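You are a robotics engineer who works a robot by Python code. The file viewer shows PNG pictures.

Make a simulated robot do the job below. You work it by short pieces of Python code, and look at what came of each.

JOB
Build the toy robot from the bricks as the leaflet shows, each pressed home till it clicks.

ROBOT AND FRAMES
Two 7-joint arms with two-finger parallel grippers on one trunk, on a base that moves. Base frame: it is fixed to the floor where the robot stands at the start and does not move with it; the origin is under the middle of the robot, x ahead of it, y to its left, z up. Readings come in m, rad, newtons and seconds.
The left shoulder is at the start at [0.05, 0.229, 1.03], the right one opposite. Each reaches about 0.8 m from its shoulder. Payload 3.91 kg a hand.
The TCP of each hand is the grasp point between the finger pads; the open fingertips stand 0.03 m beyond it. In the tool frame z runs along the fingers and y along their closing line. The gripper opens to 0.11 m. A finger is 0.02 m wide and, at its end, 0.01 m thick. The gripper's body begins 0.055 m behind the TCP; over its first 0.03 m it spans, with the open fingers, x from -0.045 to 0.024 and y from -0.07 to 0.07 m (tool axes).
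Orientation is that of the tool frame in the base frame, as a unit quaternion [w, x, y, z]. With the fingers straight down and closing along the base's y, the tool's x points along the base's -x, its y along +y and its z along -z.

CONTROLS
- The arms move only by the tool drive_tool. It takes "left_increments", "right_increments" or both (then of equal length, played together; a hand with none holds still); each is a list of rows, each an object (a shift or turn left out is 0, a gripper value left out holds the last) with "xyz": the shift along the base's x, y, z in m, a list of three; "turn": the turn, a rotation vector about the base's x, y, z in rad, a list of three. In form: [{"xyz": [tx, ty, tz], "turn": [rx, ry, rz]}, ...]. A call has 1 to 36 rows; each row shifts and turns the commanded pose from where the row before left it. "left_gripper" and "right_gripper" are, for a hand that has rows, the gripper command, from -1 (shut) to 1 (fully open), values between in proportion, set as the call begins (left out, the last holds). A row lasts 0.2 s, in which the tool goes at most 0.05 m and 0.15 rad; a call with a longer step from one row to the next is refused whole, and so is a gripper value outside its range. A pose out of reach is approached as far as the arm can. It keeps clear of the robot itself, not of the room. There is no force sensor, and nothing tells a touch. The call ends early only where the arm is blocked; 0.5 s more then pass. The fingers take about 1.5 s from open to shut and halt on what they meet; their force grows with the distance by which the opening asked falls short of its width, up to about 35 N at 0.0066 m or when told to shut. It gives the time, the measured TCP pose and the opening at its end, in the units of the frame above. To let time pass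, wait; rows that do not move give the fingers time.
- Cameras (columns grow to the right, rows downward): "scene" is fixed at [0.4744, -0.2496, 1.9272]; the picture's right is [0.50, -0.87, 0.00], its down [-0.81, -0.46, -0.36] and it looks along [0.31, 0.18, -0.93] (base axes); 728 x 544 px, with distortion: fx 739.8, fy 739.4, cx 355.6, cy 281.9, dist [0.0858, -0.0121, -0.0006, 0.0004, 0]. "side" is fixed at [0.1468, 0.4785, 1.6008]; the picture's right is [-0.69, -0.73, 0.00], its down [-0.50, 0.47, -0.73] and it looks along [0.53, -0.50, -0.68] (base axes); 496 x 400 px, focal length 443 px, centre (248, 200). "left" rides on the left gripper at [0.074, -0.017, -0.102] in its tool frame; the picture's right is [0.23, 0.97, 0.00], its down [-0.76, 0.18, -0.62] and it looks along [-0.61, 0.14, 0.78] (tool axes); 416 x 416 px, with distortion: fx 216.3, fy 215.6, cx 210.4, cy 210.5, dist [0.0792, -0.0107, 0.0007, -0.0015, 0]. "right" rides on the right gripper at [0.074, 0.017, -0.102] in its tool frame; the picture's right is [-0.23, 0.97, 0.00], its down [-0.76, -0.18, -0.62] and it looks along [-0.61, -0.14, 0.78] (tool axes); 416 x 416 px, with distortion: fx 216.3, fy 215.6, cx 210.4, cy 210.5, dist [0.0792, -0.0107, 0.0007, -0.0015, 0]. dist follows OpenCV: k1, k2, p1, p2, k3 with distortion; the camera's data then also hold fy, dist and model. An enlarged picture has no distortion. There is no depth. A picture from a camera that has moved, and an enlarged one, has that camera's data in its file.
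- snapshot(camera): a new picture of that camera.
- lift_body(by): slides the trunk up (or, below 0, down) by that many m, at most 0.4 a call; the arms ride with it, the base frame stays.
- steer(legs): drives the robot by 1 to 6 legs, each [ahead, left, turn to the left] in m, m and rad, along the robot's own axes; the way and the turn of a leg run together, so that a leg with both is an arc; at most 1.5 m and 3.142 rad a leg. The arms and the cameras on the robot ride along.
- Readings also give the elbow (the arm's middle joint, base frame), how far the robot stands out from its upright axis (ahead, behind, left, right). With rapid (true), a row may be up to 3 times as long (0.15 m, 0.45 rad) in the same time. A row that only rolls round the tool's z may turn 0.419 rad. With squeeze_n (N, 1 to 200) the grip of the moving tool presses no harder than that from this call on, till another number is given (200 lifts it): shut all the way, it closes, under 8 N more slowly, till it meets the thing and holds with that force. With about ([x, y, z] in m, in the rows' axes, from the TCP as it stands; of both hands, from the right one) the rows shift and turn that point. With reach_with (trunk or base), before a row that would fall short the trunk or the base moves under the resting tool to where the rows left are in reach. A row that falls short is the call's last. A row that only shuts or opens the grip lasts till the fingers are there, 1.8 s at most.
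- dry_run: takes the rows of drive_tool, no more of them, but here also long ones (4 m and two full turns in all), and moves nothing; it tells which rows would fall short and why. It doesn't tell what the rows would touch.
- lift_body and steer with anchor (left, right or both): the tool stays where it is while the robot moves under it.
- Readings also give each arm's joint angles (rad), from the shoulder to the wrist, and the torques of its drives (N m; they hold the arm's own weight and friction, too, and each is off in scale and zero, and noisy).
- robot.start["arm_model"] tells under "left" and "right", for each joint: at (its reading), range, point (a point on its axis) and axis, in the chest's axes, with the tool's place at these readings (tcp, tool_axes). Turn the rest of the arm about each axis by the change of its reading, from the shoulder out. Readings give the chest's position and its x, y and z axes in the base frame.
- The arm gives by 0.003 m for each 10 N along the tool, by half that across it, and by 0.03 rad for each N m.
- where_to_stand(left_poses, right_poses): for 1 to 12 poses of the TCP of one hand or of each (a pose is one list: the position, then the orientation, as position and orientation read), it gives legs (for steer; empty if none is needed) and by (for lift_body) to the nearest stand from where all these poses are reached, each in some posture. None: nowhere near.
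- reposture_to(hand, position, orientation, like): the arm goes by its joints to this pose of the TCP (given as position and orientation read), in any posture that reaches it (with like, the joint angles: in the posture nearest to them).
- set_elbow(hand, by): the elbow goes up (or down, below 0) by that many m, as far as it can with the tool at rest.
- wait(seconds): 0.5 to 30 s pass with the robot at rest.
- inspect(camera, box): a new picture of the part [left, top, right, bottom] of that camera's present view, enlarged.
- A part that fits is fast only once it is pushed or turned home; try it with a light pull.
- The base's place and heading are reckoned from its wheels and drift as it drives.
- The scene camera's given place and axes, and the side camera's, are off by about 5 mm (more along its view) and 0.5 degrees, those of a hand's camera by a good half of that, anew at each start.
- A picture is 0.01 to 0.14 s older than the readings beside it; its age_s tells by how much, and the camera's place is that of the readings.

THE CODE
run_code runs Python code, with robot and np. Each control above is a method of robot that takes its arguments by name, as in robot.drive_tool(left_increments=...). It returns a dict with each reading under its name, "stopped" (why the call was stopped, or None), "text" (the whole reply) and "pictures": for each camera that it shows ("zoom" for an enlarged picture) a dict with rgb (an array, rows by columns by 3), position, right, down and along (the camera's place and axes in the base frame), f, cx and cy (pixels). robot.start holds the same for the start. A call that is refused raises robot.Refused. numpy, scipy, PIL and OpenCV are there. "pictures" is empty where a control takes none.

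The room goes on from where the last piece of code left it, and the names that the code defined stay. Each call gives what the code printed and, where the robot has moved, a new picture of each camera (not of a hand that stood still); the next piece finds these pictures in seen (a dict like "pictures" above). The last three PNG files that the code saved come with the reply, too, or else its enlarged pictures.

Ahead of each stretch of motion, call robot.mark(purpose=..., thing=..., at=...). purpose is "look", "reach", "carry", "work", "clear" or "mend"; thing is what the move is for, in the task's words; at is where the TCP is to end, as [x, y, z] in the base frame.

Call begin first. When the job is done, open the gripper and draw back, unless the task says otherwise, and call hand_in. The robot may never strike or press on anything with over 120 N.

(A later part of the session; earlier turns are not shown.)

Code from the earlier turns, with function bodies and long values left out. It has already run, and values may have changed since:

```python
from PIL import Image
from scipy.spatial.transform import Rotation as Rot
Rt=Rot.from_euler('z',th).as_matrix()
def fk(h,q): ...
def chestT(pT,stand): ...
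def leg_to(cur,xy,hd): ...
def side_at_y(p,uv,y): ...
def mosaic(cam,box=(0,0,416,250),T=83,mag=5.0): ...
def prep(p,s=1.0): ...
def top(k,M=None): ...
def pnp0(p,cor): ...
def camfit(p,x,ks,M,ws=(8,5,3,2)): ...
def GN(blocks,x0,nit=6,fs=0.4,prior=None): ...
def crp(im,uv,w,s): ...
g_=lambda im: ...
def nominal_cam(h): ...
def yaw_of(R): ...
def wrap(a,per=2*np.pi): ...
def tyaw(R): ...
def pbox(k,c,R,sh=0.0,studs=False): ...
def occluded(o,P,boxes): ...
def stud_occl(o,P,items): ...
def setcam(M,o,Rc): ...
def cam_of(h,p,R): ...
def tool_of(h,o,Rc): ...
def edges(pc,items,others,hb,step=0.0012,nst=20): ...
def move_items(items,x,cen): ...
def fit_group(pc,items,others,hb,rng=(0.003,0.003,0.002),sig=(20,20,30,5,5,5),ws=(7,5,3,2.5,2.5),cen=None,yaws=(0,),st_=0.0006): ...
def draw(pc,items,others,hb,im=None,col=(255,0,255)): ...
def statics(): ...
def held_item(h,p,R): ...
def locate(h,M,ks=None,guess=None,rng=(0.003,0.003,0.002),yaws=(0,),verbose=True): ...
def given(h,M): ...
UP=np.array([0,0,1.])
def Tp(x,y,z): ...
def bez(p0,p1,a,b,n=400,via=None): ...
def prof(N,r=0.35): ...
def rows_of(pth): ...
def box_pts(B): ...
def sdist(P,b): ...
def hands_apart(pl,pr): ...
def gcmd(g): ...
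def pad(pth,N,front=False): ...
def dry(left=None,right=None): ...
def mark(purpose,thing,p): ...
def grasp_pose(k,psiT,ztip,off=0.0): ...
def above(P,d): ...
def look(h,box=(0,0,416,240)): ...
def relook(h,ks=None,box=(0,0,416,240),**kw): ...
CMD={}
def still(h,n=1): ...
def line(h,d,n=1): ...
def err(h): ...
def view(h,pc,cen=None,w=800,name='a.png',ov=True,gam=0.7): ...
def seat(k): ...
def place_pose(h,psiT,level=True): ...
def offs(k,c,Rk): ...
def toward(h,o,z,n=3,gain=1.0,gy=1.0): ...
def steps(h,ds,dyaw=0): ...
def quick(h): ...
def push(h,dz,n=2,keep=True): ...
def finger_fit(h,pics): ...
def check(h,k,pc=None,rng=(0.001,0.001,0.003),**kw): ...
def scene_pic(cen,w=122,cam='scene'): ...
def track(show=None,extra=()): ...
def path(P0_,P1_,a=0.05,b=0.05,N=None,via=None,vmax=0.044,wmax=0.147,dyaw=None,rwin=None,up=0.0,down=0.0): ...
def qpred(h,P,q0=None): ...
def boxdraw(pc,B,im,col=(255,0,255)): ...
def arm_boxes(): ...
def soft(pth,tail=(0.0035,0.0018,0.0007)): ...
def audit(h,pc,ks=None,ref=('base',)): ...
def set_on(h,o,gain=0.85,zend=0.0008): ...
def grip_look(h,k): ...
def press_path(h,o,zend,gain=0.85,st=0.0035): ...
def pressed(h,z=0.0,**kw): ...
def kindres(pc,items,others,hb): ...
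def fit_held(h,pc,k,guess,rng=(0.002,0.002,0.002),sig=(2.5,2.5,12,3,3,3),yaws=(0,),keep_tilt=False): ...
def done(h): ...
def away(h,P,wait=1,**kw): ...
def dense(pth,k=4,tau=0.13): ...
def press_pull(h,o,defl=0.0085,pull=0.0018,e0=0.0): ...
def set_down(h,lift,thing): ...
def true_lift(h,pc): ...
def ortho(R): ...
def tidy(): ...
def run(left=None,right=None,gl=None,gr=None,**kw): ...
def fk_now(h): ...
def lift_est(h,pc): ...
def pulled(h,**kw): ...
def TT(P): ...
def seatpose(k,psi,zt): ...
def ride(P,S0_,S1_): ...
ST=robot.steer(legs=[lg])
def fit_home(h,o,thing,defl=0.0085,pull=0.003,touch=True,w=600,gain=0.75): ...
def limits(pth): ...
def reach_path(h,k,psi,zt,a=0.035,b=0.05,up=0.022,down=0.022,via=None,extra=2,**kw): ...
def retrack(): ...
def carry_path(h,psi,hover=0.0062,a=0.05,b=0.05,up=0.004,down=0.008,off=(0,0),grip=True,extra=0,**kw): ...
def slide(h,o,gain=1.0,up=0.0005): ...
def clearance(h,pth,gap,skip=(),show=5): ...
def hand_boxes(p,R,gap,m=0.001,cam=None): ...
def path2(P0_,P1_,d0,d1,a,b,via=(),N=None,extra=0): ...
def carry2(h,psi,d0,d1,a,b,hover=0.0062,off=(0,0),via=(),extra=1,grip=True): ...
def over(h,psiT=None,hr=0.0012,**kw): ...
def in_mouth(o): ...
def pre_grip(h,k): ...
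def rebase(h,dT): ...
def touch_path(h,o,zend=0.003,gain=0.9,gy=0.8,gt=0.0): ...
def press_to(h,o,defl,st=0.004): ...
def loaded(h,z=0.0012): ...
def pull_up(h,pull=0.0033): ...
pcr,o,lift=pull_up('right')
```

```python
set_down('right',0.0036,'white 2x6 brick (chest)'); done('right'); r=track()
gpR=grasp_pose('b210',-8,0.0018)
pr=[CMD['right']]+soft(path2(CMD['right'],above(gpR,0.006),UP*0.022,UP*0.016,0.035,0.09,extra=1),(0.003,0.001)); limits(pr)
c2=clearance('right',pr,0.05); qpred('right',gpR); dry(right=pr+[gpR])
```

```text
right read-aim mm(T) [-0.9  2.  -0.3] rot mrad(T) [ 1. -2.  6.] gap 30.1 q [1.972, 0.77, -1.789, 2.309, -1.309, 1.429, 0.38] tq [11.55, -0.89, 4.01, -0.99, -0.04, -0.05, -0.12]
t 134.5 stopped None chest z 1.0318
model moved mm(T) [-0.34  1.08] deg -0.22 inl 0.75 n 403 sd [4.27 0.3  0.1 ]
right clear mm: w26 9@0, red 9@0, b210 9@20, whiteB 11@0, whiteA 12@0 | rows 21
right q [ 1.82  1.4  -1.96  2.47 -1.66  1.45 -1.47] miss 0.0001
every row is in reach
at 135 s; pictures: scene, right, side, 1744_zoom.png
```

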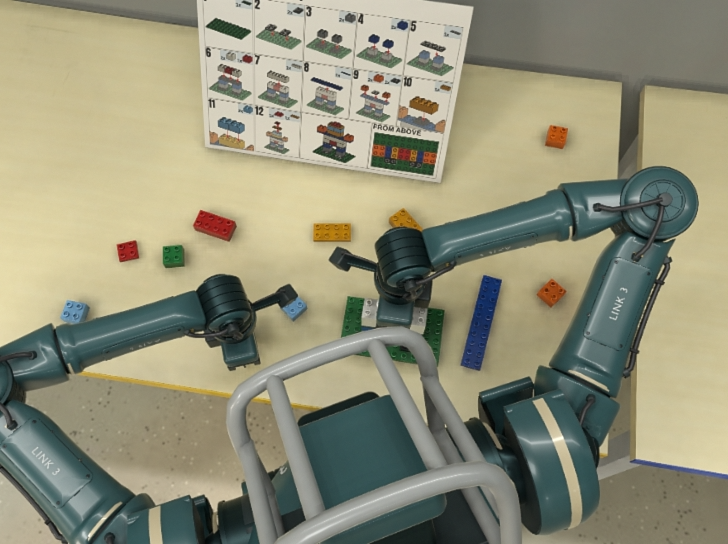

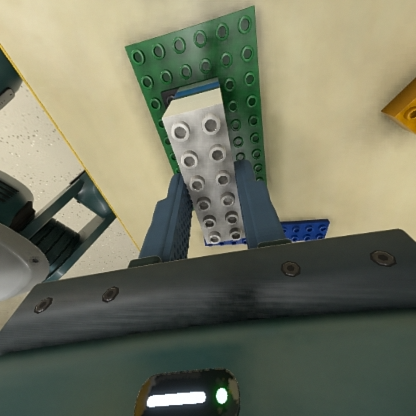

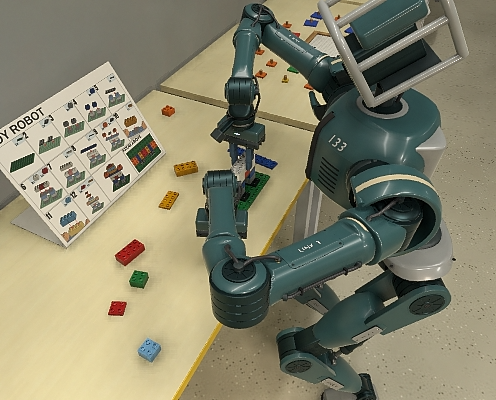

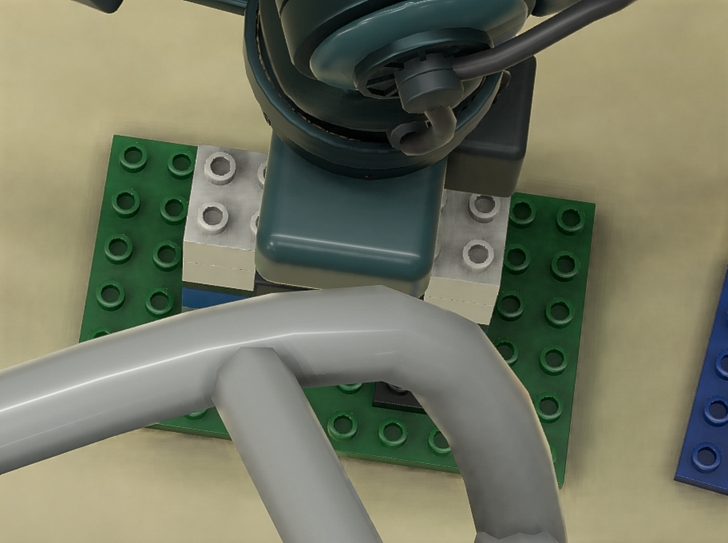

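```python
mark('reach','blue 2x10 plate (arms)',gpR[0]); run(right=pr,gr=0.05)
r=track()
pcr=relook('right',rng=(0.003,0.003,0.003)); err('right'); p,R=POSE['right']; print('part in tool',(STATE['b210'][0]-p)@R*1e3); view('right',pcr,w=1500);
```

```text
right read-aim mm(T) [-1.1  1.7 -1.7] rot mrad(T) [3. 3. 1.] gap 50.4 q [1.709, 1.398, -1.829, 2.468, -1.648, 1.475, -1.47] tq [6.33, -1.0, 3.31, 1.48, -0.02, 0.0, -0.1]
t 139.4 stopped None chest z 1.0324
model moved mm(T) [ 0.58 -0.12] deg 0.39 inl 0.82 n 804 sd [1.76 0.08 0.06]
right located: T [0.1836 0.1924 0.8189] yawT -7.64 tilt(T,mrad) [-3.4946  6.7381] vs guess mm [0.1119 0.3861 0.088 ] inl 0.68 res 0.40 n 1716 sd [1.25 1.13 0.43 0.02 0.02 0.04]
  vision-reading mm(T) [ 1.2 -1.3  1.8] vision-given [ 0.5 -0.5 -0. ] rot [-4.3 -0.7  1.3]
   right actual-cmd mm(T) [0.11 0.39 0.09] rot mrad(T) [6.7 3.5 0.2]
part in tool [-0.1056 -0.633  37.8847]
at 139 s; pictures: scene, right, side, a.png
```

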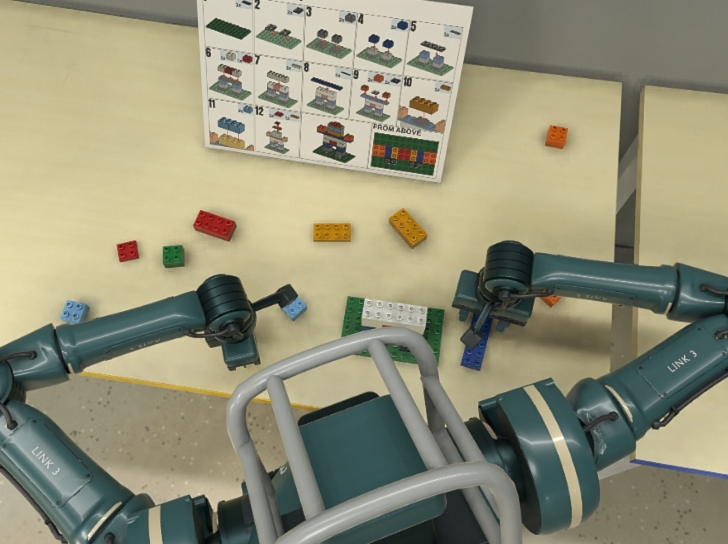

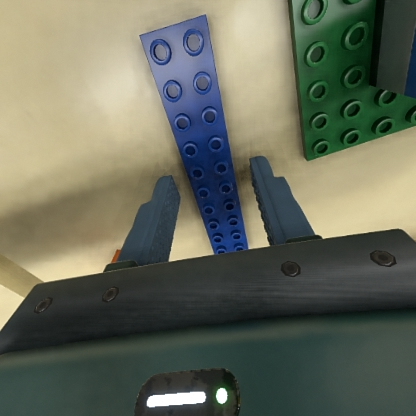

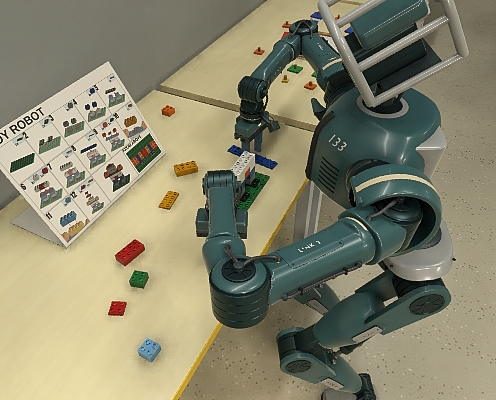

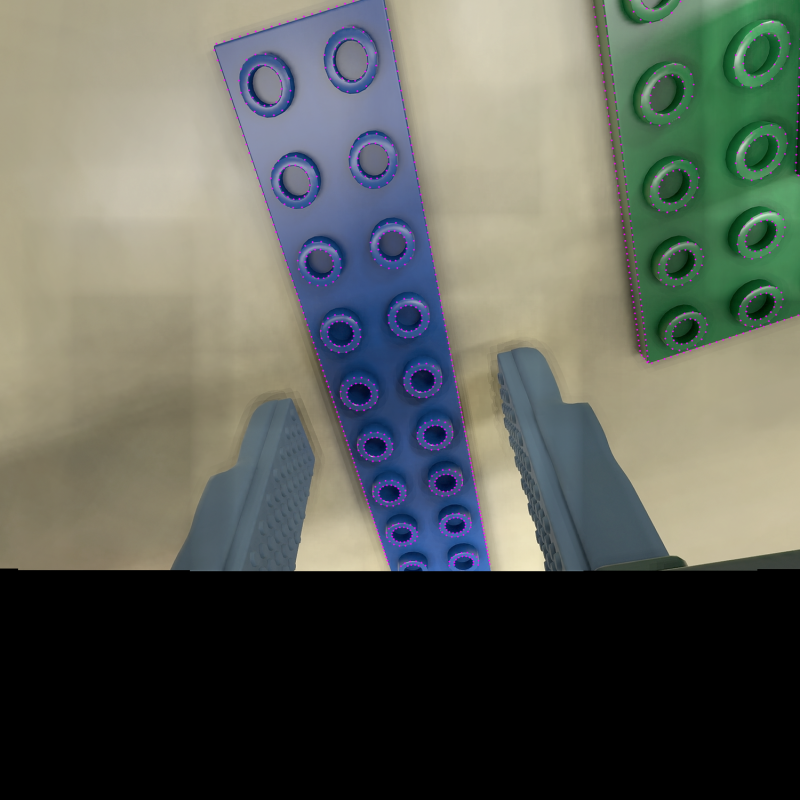

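```python
p,R=CMD['right']; pr=path(CMD['right'],(p-UP*0.0061,Rot.from_rotvec(Rt@np.array([-0.004,-0.001,0])).as_matrix()@R),0,0,N=3)
run(right=pr)
pcr=pre_grip('right','b210')
pr=carry2('right',-90,UP*0.01,(0,0,0.008),0.12,0.04,hover=0.0072,off=(0,0),extra=1)
c2=clearance('right',pr,0.0305); ha=hands_apart(pad(still('left'),len(pr)-1),pr); dry(right=pr)
```

```text
right read-aim mm(T) [-0.8 -0.2 -1.3] rot mrad(T) [4. 3. 1.] gap 50.4 q [1.693, 1.4, -1.84, 2.466, -1.67, 1.463, -1.473] tq [6.13, 0.06, 3.41, 1.47, 0.01, -0.01, -0.15]
t 140.3 stopped None chest z 1.0324
  held b210 in tool mm [ 0.21  0.46 31.95] tilt mrad [ 3.3 -1. ] yaw 0.05 moved [0.16 0.33 0.25] inl 0.77 n 865
right clear mm: w26 3@12, whiteB 11@11, whiteA 22@24, red 23@24, k26 25@10 | rows 22
hands apart mm 98
every row is in reach
at 140 s; pictures: scene, right, side, a.png
```

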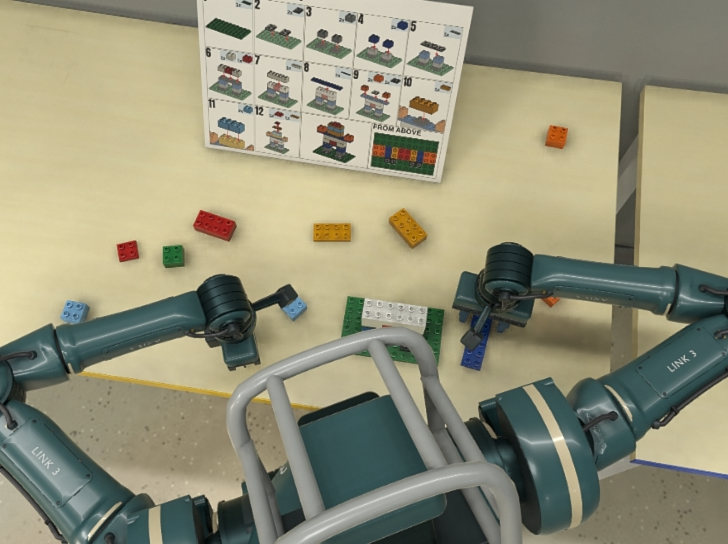

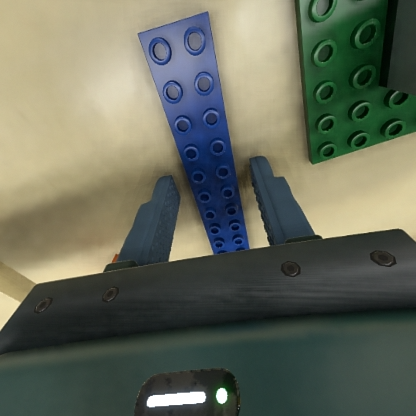

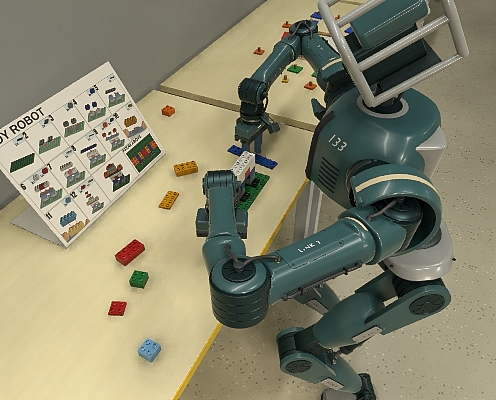

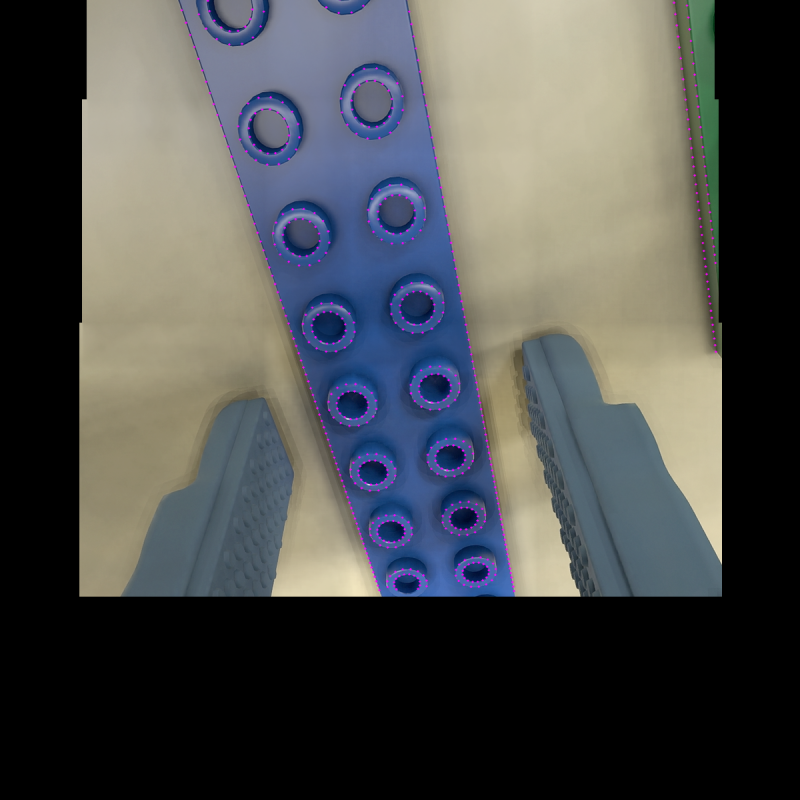

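```python
_g=np.array([(x,y,z) for x in np.linspace(-1,1,5) for y in np.linspace(-1,1,13) for z in np.linspace(-1,1,4) if max(abs(x),abs(y),abs(z))==1])
pr=carry2('right',-90,UP*0.05,(0,0,0.008),0.11,0.04,hover=0.0072,off=(0,0),extra=0)
c2=clearance('right',pr,0.0305); c3=clearance('right',pr[:-6],0.0305)
assert min(c2.values())>0.0025 and min(c3.values())>0.014
mark('carry','blue 2x10 plate (arms)',pr[-1][0]); run(right=pr,gr=0)
pcr,o=over('right'); view('right',pcr,w=1500);
```

```text
right clear mm: w26 3@26, whiteA 22@26, red 22@26, whiteB 23@26, base 30@0 | rows 24
right clear mm: w26 21@13, base 30@0, whiteB 31@0, k26 39@0, blueB 44@0 | rows 18
right read-aim mm(T) [-2.   2.4 -1.3] rot mrad(T) [ 6. -1.  3.] gap 30.6 q [2.025, 0.77, -1.765, 2.292, -1.246, 1.456, 0.361] tq [11.07, -0.73, 3.78, -1.32, -0.03, -0.03, -0.15]
t 145.8 stopped None chest z 1.0322
right located: T [0.146  0.3343 0.9163] yawT -89.37 tilt(T,mrad) [5.4882 4.6388] vs guess mm [-0.024   1.176   0.1745] inl 0.79 res 0.22 n 1070 sd [3.46 1.71 0.74 0.04 0.06 0.15]
  vision-reading mm(T) [ 1.9 -1.3  1.5] vision-given [ 1.5 -1.5  0.6] rot [-3.4  2.9 -1.4]
   right actual-cmd mm(T) [-0.02  1.18  0.17] rot mrad(T) [ 4.6 -5.5  4.2]
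  held b210 in tool mm [ 0.25  0.04 31.88] tilt mrad [ 5.4 -0.9] yaw 0.00 moved [ 0.04  0.04 -0.07] inl 0.77 n 815
  >> b210 off seat mm [0.2  1.36 7.45] yaw 0.24 tilt mrad [-6.4  0.8]
at 146 s; pictures: scene, right, side, a.png
```

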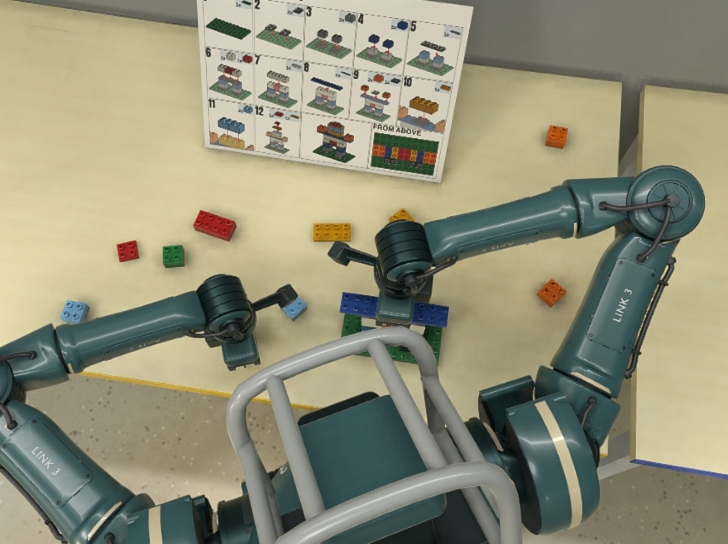

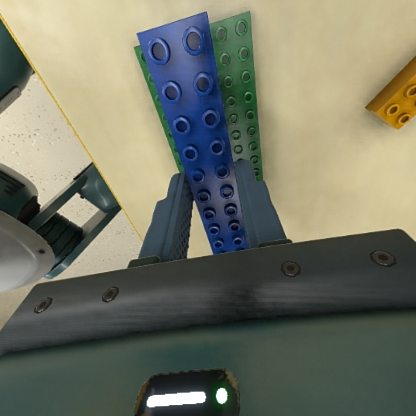

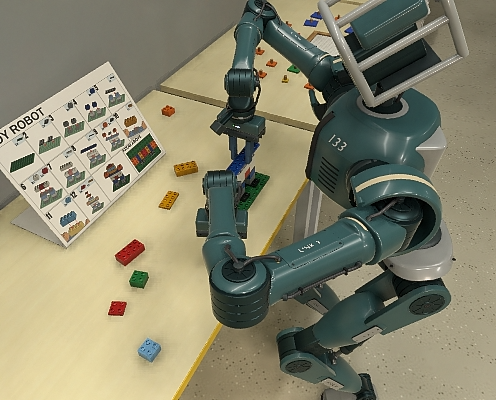

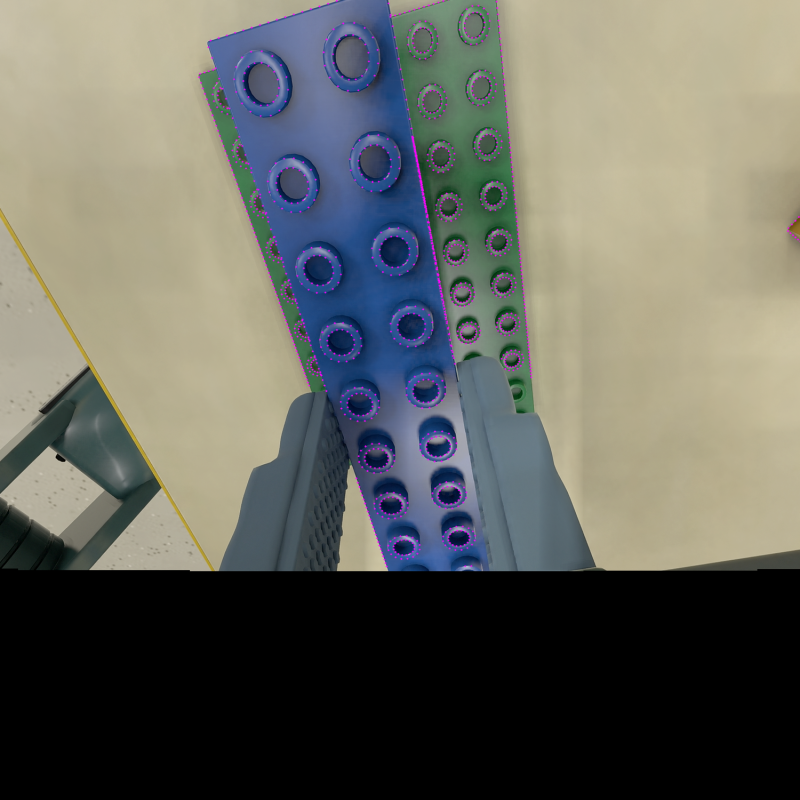

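```python
def scene_check(h,o,show='a.png',w=146):
    k=HELD[h][0]; p,R=POSE[h]; it=held_item(h,p,R); pc=scene_pic(it[0][1]-UP*0.04,w); hb=arm_boxes()[:-1]
    c0=np.array(ST['chest position']); Rc=np.array(ST['chest axes']).T; hb.append((c0+Rc@np.array([0.025,0,0.21]),Rc,np.array([0.15,0.105,0.06])))
    mod=[(j,*STATE[j]) for j in BUILT]
    a=fit_group(pc,mod,it,hb,rng=(0.002,0.002,0.0001),sig=(.01,.01,30,5,5,.01),ws=(3,2,2),cen=it[0][1],st_=0.0004)
    b=fit_group(pc,it,mod,hb,rng=(0.002,0.002,0.0001),sig=(.01,.01,30,5,5,.01),ws=(3,2,2),cen=it[0][1],st_=0.0004)
    Rb=STATE['base'][1]; d=o[0]+b['x'][3:]-a['x'][3:]; dy=o[1]+b['x'][2]-a['x'][2]
    print('  scene: off seat mm',(d@Rb*1e3).round(2),'yaw %.2f'%np.degrees(dy),'n',a['n'],b['n'],'inl %.2f %.2f'%(a['inl'],b['inl']),'sd',a['sd'][2:5].round(2),b['sd'][2:5].round(2))
    if show: Image.fromarray(draw(pc,a['items']+b['items'],[],hb)).save(show)
    return d,dy
o2=scene_check('right',o)
```

```text
scene: off seat mm [0.36 1.49 7.45] yaw 0.06 n 372 527 inl 0.79 0.78 sd [5.29 0.24 0.16] [1.24 0.08 0.08]
at 146 s; pictures: a.png
```

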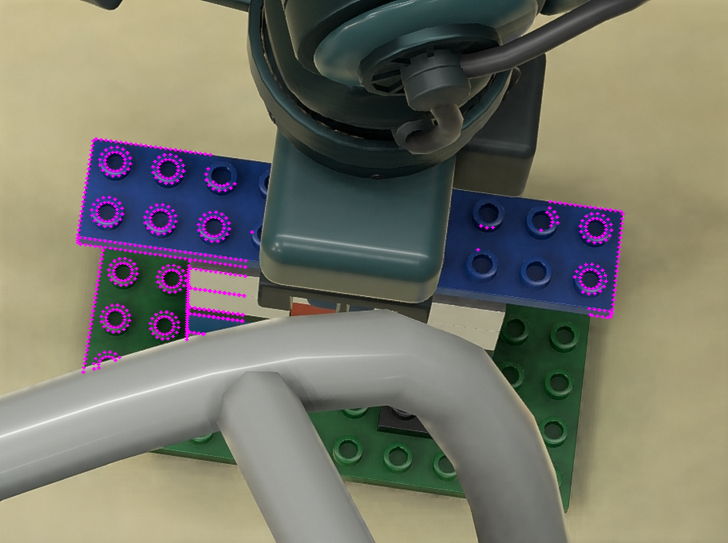

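```python
om=((o[0]+o2[0])/2,0.7*o[1]+0.3*o2[1])
mark('work','blue 2x10 plate (arms)',place_pose('right',-90)[0])
run(right=touch_path('right',om,zend=0.0038,gain=0.95,gy=0.8,gt=0.5)); pcr,o=pressed('right',0.0040); o2=scene_check('right',o)
```

```text
right read-aim mm(T) [-0.5  0.8 -0.3] rot mrad(T) [ 5. -4.  5.] gap 30.6 q [2.042, 0.775, -1.789, 2.3, -1.244, 1.44, 0.356] tq [10.79, -0.44, 3.58, -1.53, -0.03, 0.19, -0.15]
t 146.9 stopped None chest z 1.0303
right located: T [0.1457 0.3327 0.9126] yawT -89.50 tilt(T,mrad) [5.1129 5.1953] vs guess mm [-0.1785  1.0094 -0.2516] inl 0.82 res 0.29 n 1233 sd [3.26 1.36 0.67 0.03 0.06 0.14]
  vision-reading mm(T) [0.3 0.2 0.4] vision-given [ 0.1 -0.8  1.2] rot [-4.1 -0.9 -0.2]
   right actual-cmd mm(T) [-0.18  1.01  0.13] rot mrad(T) [ 4.8 -8.3  4.6]
  held b210 in tool mm [ 0.25  0.05 31.87] tilt mrad [ 5.6 -0.7] yaw -0.00 moved [-0.    0.   -0.01] inl 0.76 n 815
  >> b210 off seat mm [-0.13 -0.15  3.76] yaw 0.12 tilt mrad [-5.9  0.5]
  scene: off seat mm [-0.06 -0.09  3.76] yaw -0.11 n 367 512 inl 0.83 0.76 sd [5.05 0.23 0.16] [1.29 0.08 0.08]
at 147 s; pictures: scene, right, side, a.png
```

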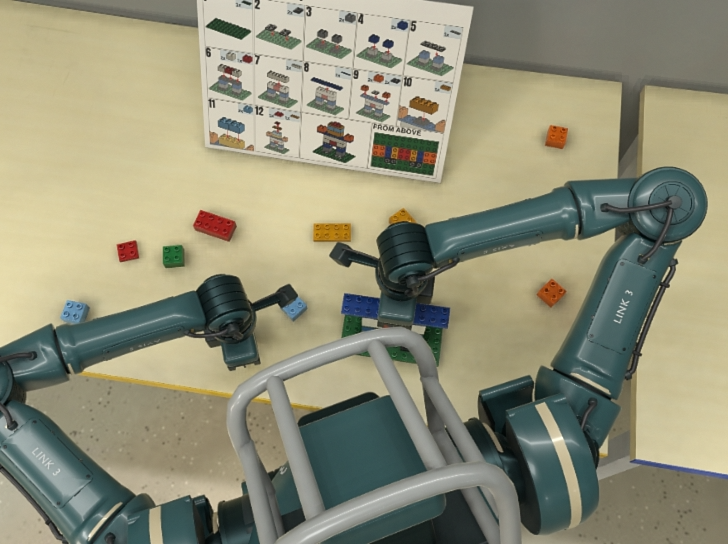

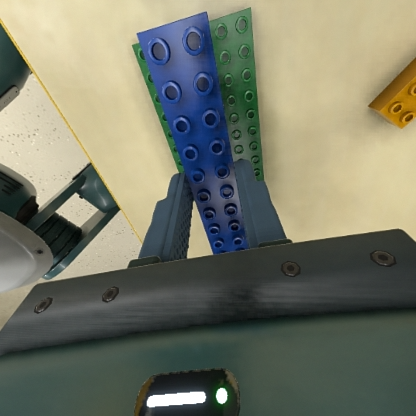

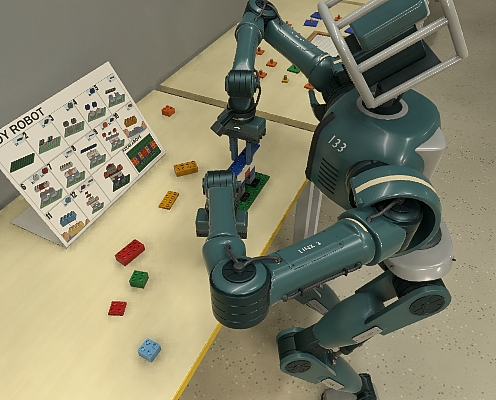

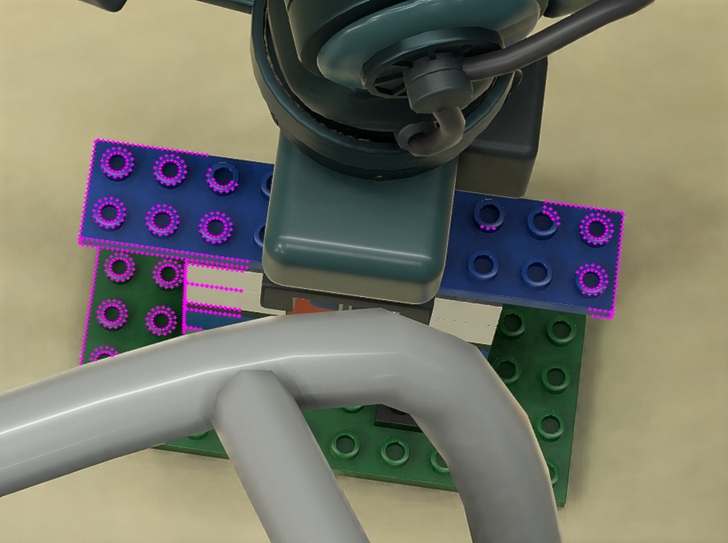

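```python
run(right=line('right',-UP*0.0035,2)); pcr,o=pressed('right',0.0033)
if in_mouth(o) and o[0][2]<0.0037:
    press_to('right',o,0.016); pcr,o=loaded('right')
view('right',pcr,w=1300);
```

```text
right read-aim mm(T) [-0.6  0.9  2.9] rot mrad(T) [ 4. -5.  5.] gap 30.6 q [2.04, 0.775, -1.789, 2.3, -1.248, 1.44, 0.356] tq [8.08, -1.66, 2.29, -0.59, -0.14, -0.25, -0.09]
t 147.5 stopped None chest z 1.0305
right located: T [0.1456 0.3327 0.9124] yawT -89.50 tilt(T,mrad) [6.6363 5.3476] vs guess mm [-0.2313  0.9953  0.1879] inl 0.81 res 0.28 n 1186 sd [3.19 1.35 0.67 0.03 0.05 0.14]
  vision-reading mm(T) [0.3 0.1 0.5] vision-given [ 0.1 -0.9  1.2] rot [-3.9 -0.7 -0.2]
   right actual-cmd mm(T) [-0.23  1.    3.36] rot mrad(T) [ 5.  -9.9  4.5]
  held b210 in tool mm [ 0.25  0.04 31.88] tilt mrad [ 5.6 -0.9] yaw 0.00 moved [ 0.   -0.    0.01] inl 0.79 n 815
  >> b210 off seat mm [-0.13 -0.16  3.48] yaw 0.11 tilt mrad [-7.5  0.3]
right read-aim mm(T) [-1.5  2.2 13. ] rot mrad(T) [ 7. -8.  7.] gap 30.6 q [2.023, 0.775, -1.794, 2.302, -1.267, 1.431, 0.36] tq [-0.59, -3.05, -2.29, 2.33, -0.42, -1.14, -0.07]
t 148.9 stopped None chest z 1.0299
right located: T [0.1456 0.333  0.9071] yawT -89.52 tilt(T,mrad) [7.6271 7.3625] vs guess mm [-0.2166  1.3025 -1.9616] inl 0.78 res 0.25 n 1211 sd [3.06 1.29 0.65 0.03 0.05 0.13]
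  vision-reading mm(T) [ 1.2 -0.9  1.2] vision-given [0.2 0.4 1.1] rot [-3.5 -0.4 -0.8]
   right actual-cmd mm(T) [-0.22  1.3  14.24] rot mrad(T) [  7.  -10.9   4.2]
  held b210 in tool mm [-0.01  0.04 30.16] tilt mrad [7.1 1.5] yaw -0.03 moved [-0.26  0.   -1.72] inl 0.77 n 811
  >> b210 off seat mm [-0.1  -0.07 -0.04] yaw 0.12 tilt mrad [-6.2 -0.2]
at 149 s; pictures: scene, right, side, a.png
```

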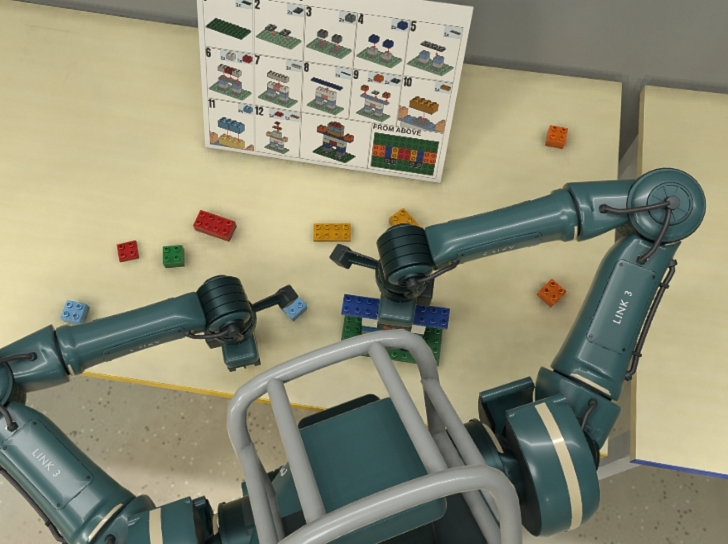

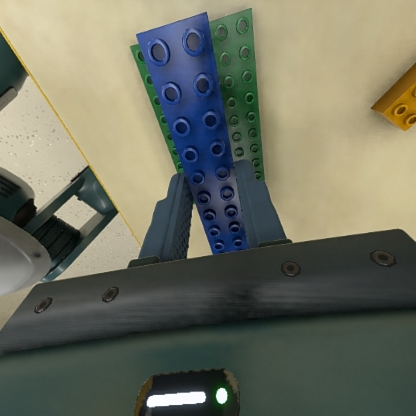

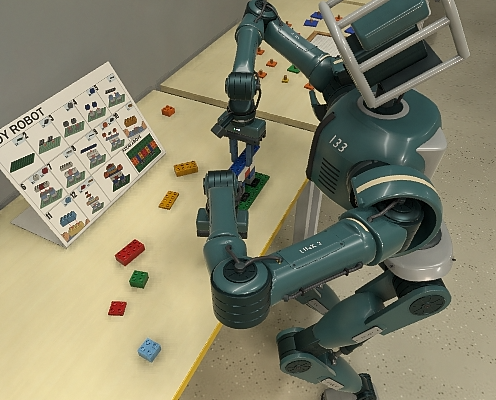

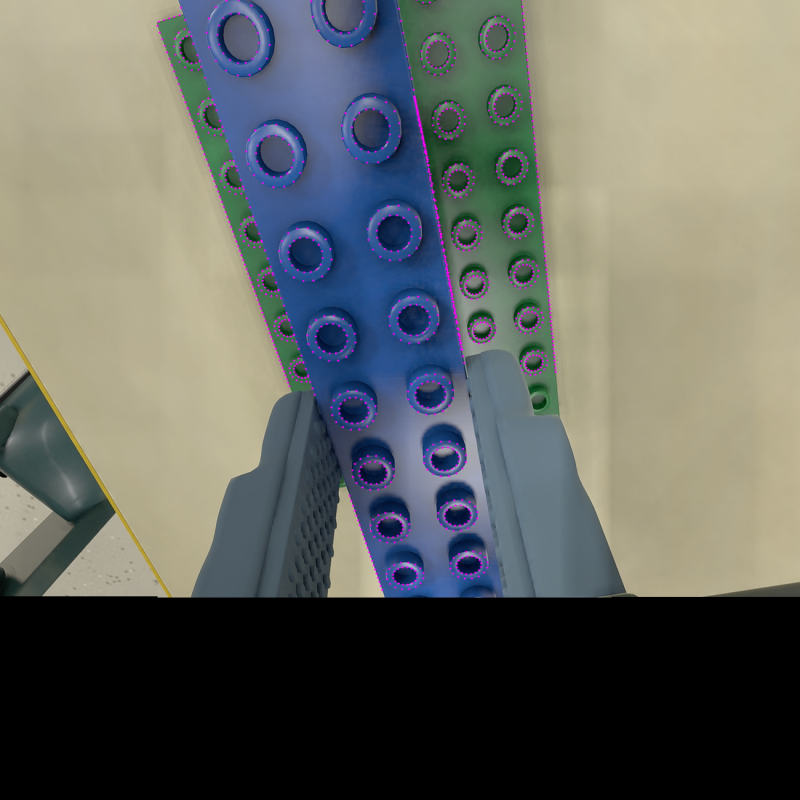

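```python
pcr,o,lift=pull_up('right',0.003); view('right',pcr,w=1300);
```

```text
right read-aim mm(T) [-1.2  1.  -1.8] rot mrad(T) [2. 1. 5.] gap 30.6 q [2.028, 0.777, -1.784, 2.297, -1.25, 1.442, 0.354] tq [11.74, -1.11, 3.95, -1.92, 0.01, 0.06, -0.11]
t 149.9 stopped None chest z 1.029
right located: T [0.1456 0.3329 0.9072] yawT -89.53 tilt(T,mrad) [7.844  8.2292] vs guess mm [-0.2382  1.1921 -0.1557] inl 0.80 res 0.24 n 1153 sd [3.09 1.3  0.67 0.03 0.05 0.13]
  vision-reading mm(T) [ 1.   0.2 -1.1] vision-given [ 0.5  1.8 -2.1] rot [-13.9   5.6   0.7]
   right actual-cmd mm(T) [-0.24  1.19 -2.92] rot mrad(T) [  7.9 -11.1   4. ]
  held b210 in tool mm [-0.01  0.05 30.13] tilt mrad [7.2 2.3] yaw -0.03 moved [ 0.01  0.   -0.02] inl 0.75 n 811
  >> b210 off seat mm [-0.11 -0.14  0.07] yaw 0.11 tilt mrad [-5.6 -1. ]
  commanded lift 2.9
  lifted by reading/camera/joints mm 2.3 2.3 1.4
at 150 s; pictures: scene, side, a.png
```

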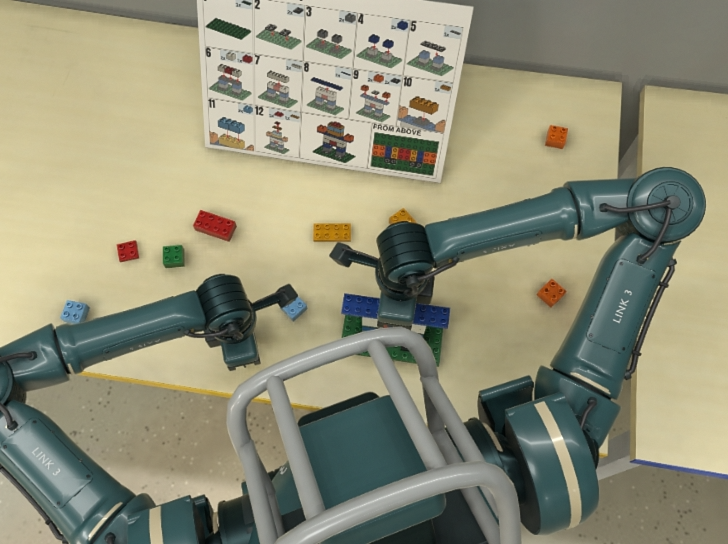

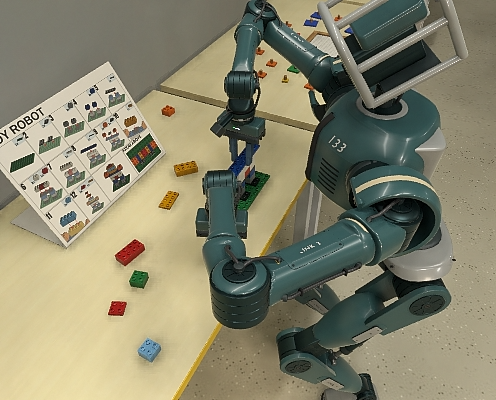

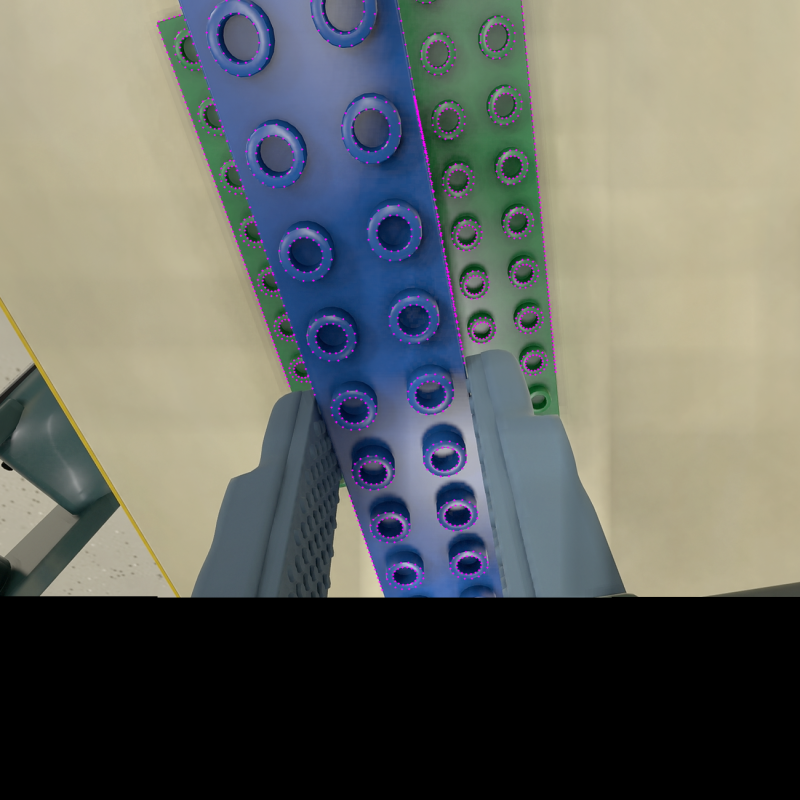

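```python
set_down('right',0.0028,'blue 2x10 plate (arms)'); done('right'); r=track()
gpR=grasp_pose('orB',-127,0.0085)
pr=[CMD['right']]+soft(path2(CMD['right'],gpR,UP*0.018,UP*0.022,0.03,0.08,extra=1),(0.003,0.001)); limits(pr)
pl=[CMD['left']]*3+carry2('left',90,UP*0.03,(0,0,0.008),0.10,0.04,hover=0.0066,grip=False,extra=1)
N=max(len(pl),len(pr))-1
c1=clearance('left',pl,GAP['left']); c3=clearance('left',pl[:-6],GAP['left']); c2=clearance('right',pr,0.05); ha=hands_apart(pad(pl,N),pad(pr,N))
assert min(c1.values())>0.002 and min(c3.values())>0.012 and min(c2.values())>0.006 and ha>0.035
mark('carry','black 2x2 plate (neck)',pl[-1][0]); run(pl,pr,gr=0.05)
r=track()
pcr=pre_grip('right','orB')
pcl,o=over('left'); view('left',pcl,w=1000); audit('left',pcl)
```

```text
right read-aim mm(T) [ 1.1  3.9 -1.5] rot mrad(T) [ 6. -1.  7.] gap 30.6 q [2.021, 0.773, -1.787, 2.295, -1.262, 1.436, 0.356] tq [11.06, -0.16, 3.73, -1.21, 0.02, -0.02, -0.1]
t 150.3 stopped None chest z 1.0293
model moved mm(T) [1.69 0.36] deg 0.20 inl 0.67 n 596 sd [1.96 0.11 0.09]
left clear mm: b210 3@19, w26 9@19, red 28@19, whiteA 28@19, whiteB 28@19 | rows 17
left clear mm: b210 22@10, w26 34@12, whiteA 53@12, lbB 58@0, red 64@14 | rows 11
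right clear mm: b210 7@0, w26 7@0, orB 8@12, red 17@0, whiteB 17@0 | rows 15
hands apart mm 92
left read-aim mm(T) [ 0.3  1.  -0.9] rot mrad(T) [ 2. -3.  1.] gap 30.7 q [1.859, -0.148, -1.559, 1.578, -1.29, 1.541, -0.305] tq [10.86, 1.56, 5.11, -2.1, -0.12, -0.1, 0.0]
right read-aim mm(T) [-0.7  2.2 -0.9] rot mrad(T) [ 3. -3.  2.] gap 49.8 q [1.916, 1.733, -1.958, 2.258, -1.642, 1.566, 0.08] tq [4.59, -3.11, 4.31, 1.54, 0.01, 0.04, -0.16]
t 154.3 stopped None chest z 1.0286
model moved mm(T) [-0.58  0.25] deg -0.09 inl 0.80 n 389 sd [2.09 0.11 0.1 ]
  held orB in tool mm [-0.69  1.01 39.27] tilt mrad [ 1.  -0.5] yaw 0.11 moved [-0.69  1.01  0.77] inl 0.86 n 300
left located: T [0.1488 0.3346 0.922 ] yawT 90.60 tilt(T,mrad) [3.3087 0.8114] vs guess mm [ 1.144   0.7911 -0.2936] inl 0.74 res 0.27 n 2063 sd [0.47 0.42 0.47 0.02 0.03 0.08]
  vision-reading mm(T) [ 0.9 -0.2  0.6] vision-given [ 1.8 -0.5 -0.1] rot [0.6 1.6 0.9]
   left actual-cmd mm(T) [ 1.14  0.79 -0.29] rot mrad(T) [ 0.8 -3.3  0.3]
  held k22 in tool mm [ 0.34 -0.1  32.05] tilt mrad [-0.   0.1] yaw -0.00 moved [ 0.16 -0.1  -0.28] inl 0.82 n 250
  >> k22 off seat mm [1.94 0.39 6.58] yaw 0.11 tilt mrad [-3.4 -0.8]
   k23B    dxyz mm [ 0.05  0.   -0.4 ] rot mrad [-1.  4. -0.] inl 0.84 n 61 sdz 2.59
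   greyB   dxyz mm [ 0.01 -0.   -0.58] rot mrad [  1. -11.   0.] inl 0.66 n 65 sdz 3.00
   k26     dxyz mm [ 0.06  0.01 -0.65] rot mrad [0. 4. 1.] inl 0.31 n 54 sdz 2.18
   whiteB  dxyz mm [-0.01 -0.   -0.5 ] rot mrad [ 1. -3.  0.] inl 0.40 n 62 sdz 2.45
   w26     dxyz mm [ 0.08 -0.   -2.11] rot mrad [ 0. 17.  1.] inl 0.81 n 43 sdz 3.79
   b210    dxyz mm [ 0.25 -0.19 -1.06] rot mrad [-13.  12.   4.] inl 0.50 n 704 sdz 0.16
at 154 s; pictures: scene, right, left, side, a.png
```

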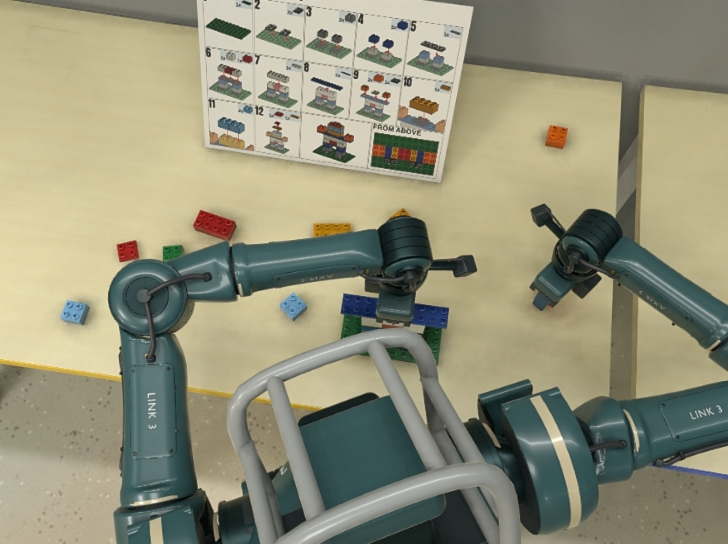

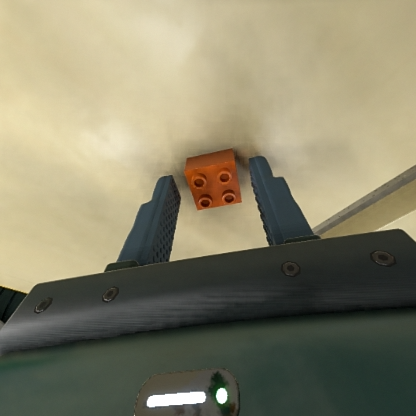

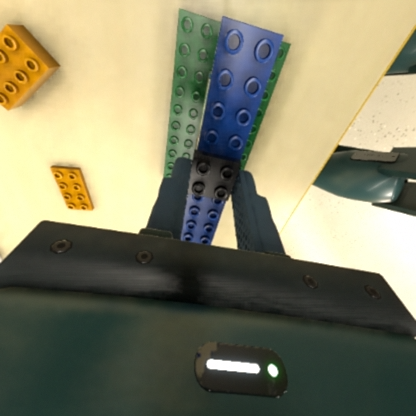

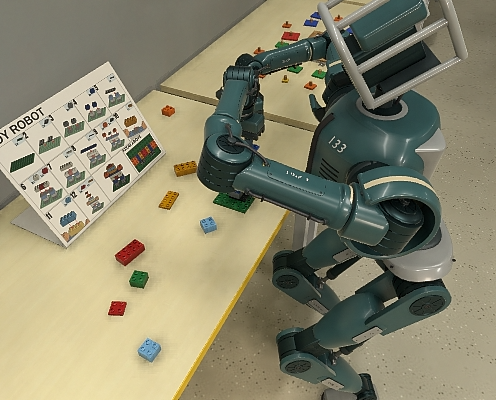

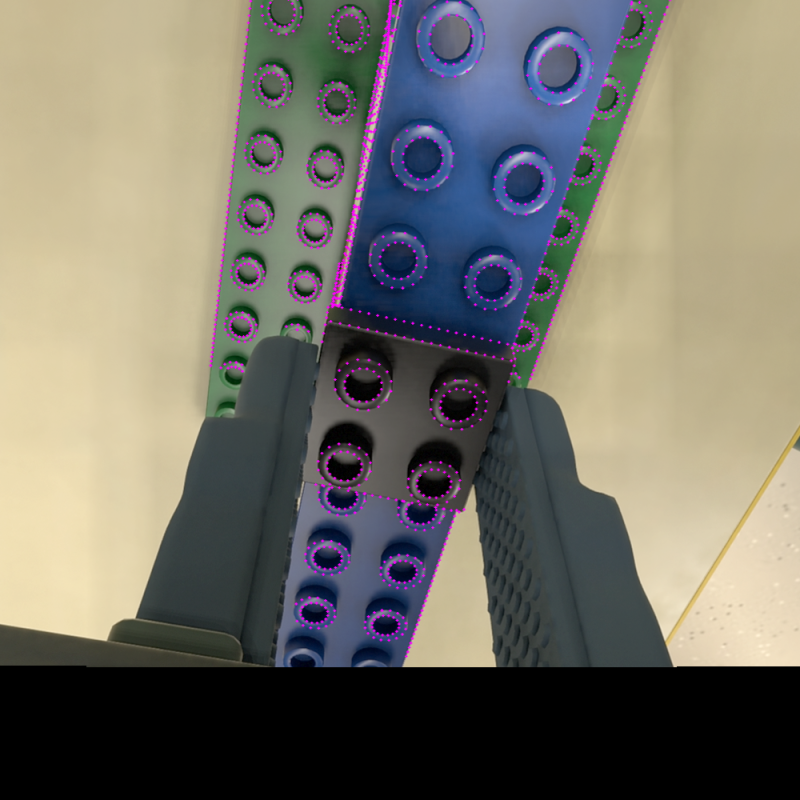

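```python
mark('work','black 2x2 plate (neck)',place_pose('left',90)[0])
run(touch_path('left',o,zend=0.0037,gain=0.68),still('right'),gr=0); pcl,o=pressed('left',0.0040); view('left',pcl,w=600); print(in_mouth(o))
```

```text
left read-aim mm(T) [-0.9  1.4  0.1] rot mrad(T) [ 2. -3.  3.] gap 30.7 q [1.855, -0.147, -1.56, 1.587, -1.293, 1.536, -0.298] tq [10.91, 2.01, 5.3, -1.56, -0.06, -0.08, -0.1]
right read-aim mm(T) [-0.7  2.2 -0.8] rot mrad(T) [ 3. -3.  2.] gap 30.1 q [1.916, 1.733, -1.958, 2.258, -1.642, 1.566, 0.08] tq [4.06, -3.49, 4.14, 1.72, 0.0, 0.06, -0.12]
t 155.3 stopped None chest z 1.0286
left located: T [0.1471 0.3343 0.9198] yawT 90.59 tilt(T,mrad) [3.1886 0.8593] vs guess mm [0.7092 0.7569 0.3089] inl 0.73 res 0.28 n 2115 sd [0.47 0.41 0.47 0.02 0.03 0.08]
  vision-reading mm(T) [ 1.6 -0.7  0.3] vision-given [ 1.8 -0.4 -0.7] rot [0.3 0.3 0.5]
   left actual-cmd mm(T) [0.71 0.76 0.32] rot mrad(T) [ 0.9 -3.2  1.6]
  held k22 in tool mm [ 0.39 -0.1  31.97] tilt mrad [-0.1  0. ] yaw 0.02 moved [ 0.05 -0.   -0.08] inl 0.79 n 252
  >> k22 off seat mm [0.18 0.05 4.39] yaw 0.07 tilt mrad [-3.2 -0.7]
False
at 155 s; pictures: scene, right, side, a.png
```

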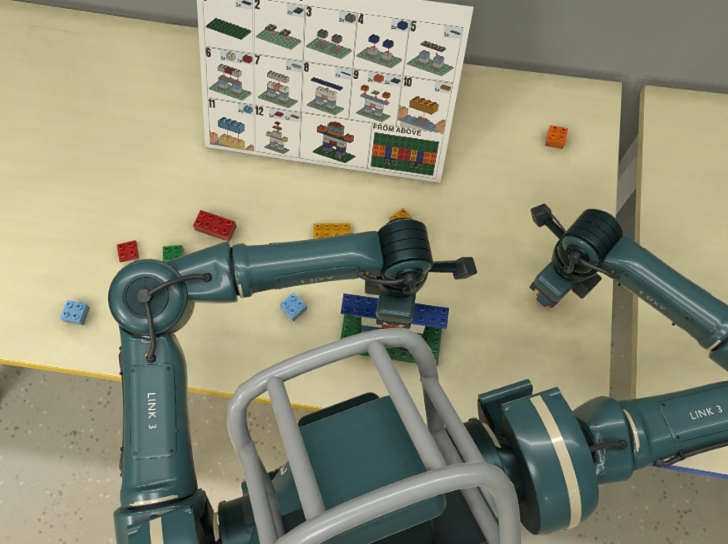

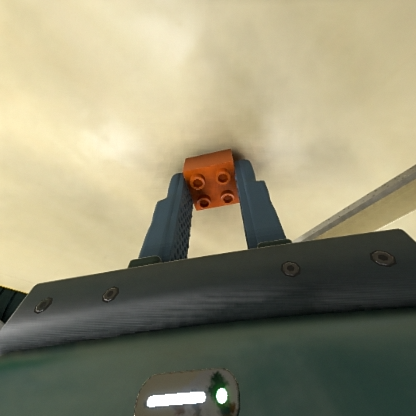

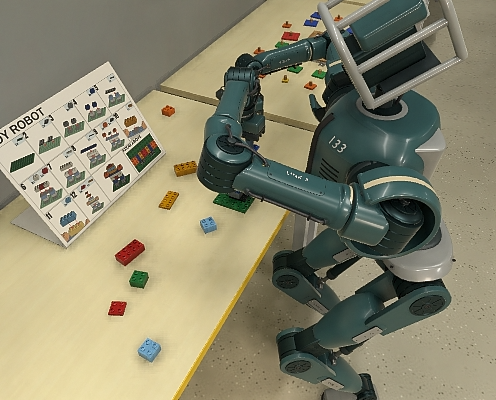

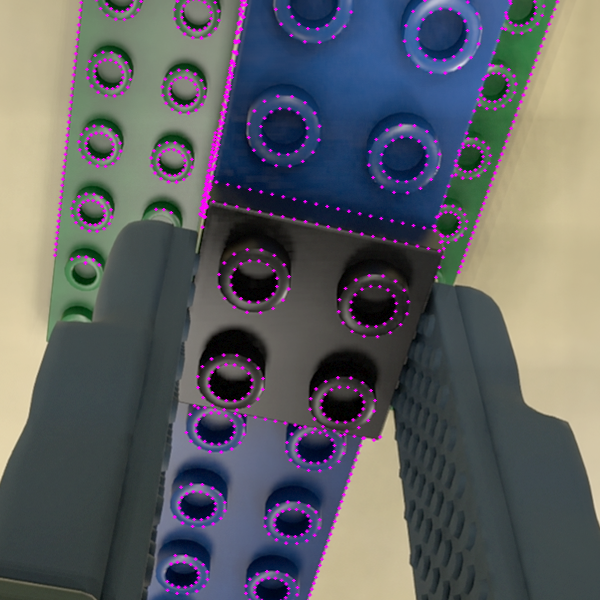

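```python
def sink(h,o,dz=0.0022,gain=0.5):
    d=o[0]; run(**{h:steps(h,[(-d[0]*gain,-d[1]*gain,-dz/2),(0,0,-dz/2)])}); return pressed(h,0.0035)
pcl,o=sink('left',o); view('left',pcl,w=600)
if in_mouth(o) and o[0][2]<0.0039: pcl,o,lift=fit_home('left',o,'black 2x2 plate (neck)',touch=False,pull=0.0033)
```

```text
left read-aim mm(T) [-0.5 -0.3  1.5] rot mrad(T) [ 2. -3.  3.] gap 30.7 q [1.855, -0.15, -1.562, 1.587, -1.295, 1.534, -0.298] tq [9.63, 1.31, 4.43, -1.9, -0.15, -0.08, -0.01]
t 156.0 stopped None chest z 1.0287
left located: T [0.1469 0.3342 0.9189] yawT 90.55 tilt(T,mrad) [4.1288 0.3634] vs guess mm [0.6282 0.7018 0.0715] inl 0.73 res 0.28 n 2102 sd [0.46 0.41 0.47 0.02 0.03 0.08]
  vision-reading mm(T) [1.2 1.  0.2] vision-given [ 0.9  0.1 -0.4] rot [-0.9 -0.2  0.9]
   left actual-cmd mm(T) [0.63 0.7  1.69] rot mrad(T) [ 0.4 -4.1  0.9]
  held k22 in tool mm [ 0.38 -0.1  31.99] tilt mrad [-0.1  0. ] yaw -0.00 moved [-0.01 -0.01  0.02] inl 0.81 n 252
  >> k22 off seat mm [ 0.05 -0.04  3.55] yaw 0.05 tilt mrad [-4.2 -0.2]
left read-aim mm(T) [-1.9  0.4 -0.5] rot mrad(T) [-1. -6. -2.] gap 30.7 q [1.854, -0.147, -1.562, 1.593, -1.299, 1.531, -0.297] tq [11.91, 2.51, 6.13, -1.81, -0.03, 0.07, -0.06]
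t 158.0 stopped None chest z 1.0285
left located: T [0.1469 0.3342 0.9155] yawT 90.36 tilt(T,mrad) [ 6.8743 -0.7637] vs guess mm [ 0.5761  0.7112 -0.0917] inl 0.72 res 0.32 n 2042 sd [0.46 0.41 0.49 0.02 0.03 0.08]
  vision-reading mm(T) [ 2.5  0.4 -2.7] vision-given [ 2.3 -0.7 -2.5] rot [ 0.1 -0.4  0.5]
   left actual-cmd mm(T) [ 0.58  0.71 -3.19] rot mrad(T) [-0.8 -6.9 -2.5]
  held k22 in tool mm [ 0.4  -0.1  31.91] tilt mrad [-0.2 -0. ] yaw 0.06 moved [ 0.02  0.   -0.08] inl 0.78 n 251
  >> k22 off seat mm [ 0.08 -0.08  0.19] yaw -0.20 tilt mrad [-6.8  1. ]
  commanded lift 3.2
  lifted by reading/camera/joints mm 3.9 2.7 3.0
at 158 s; pictures: scene, side, a.png
```

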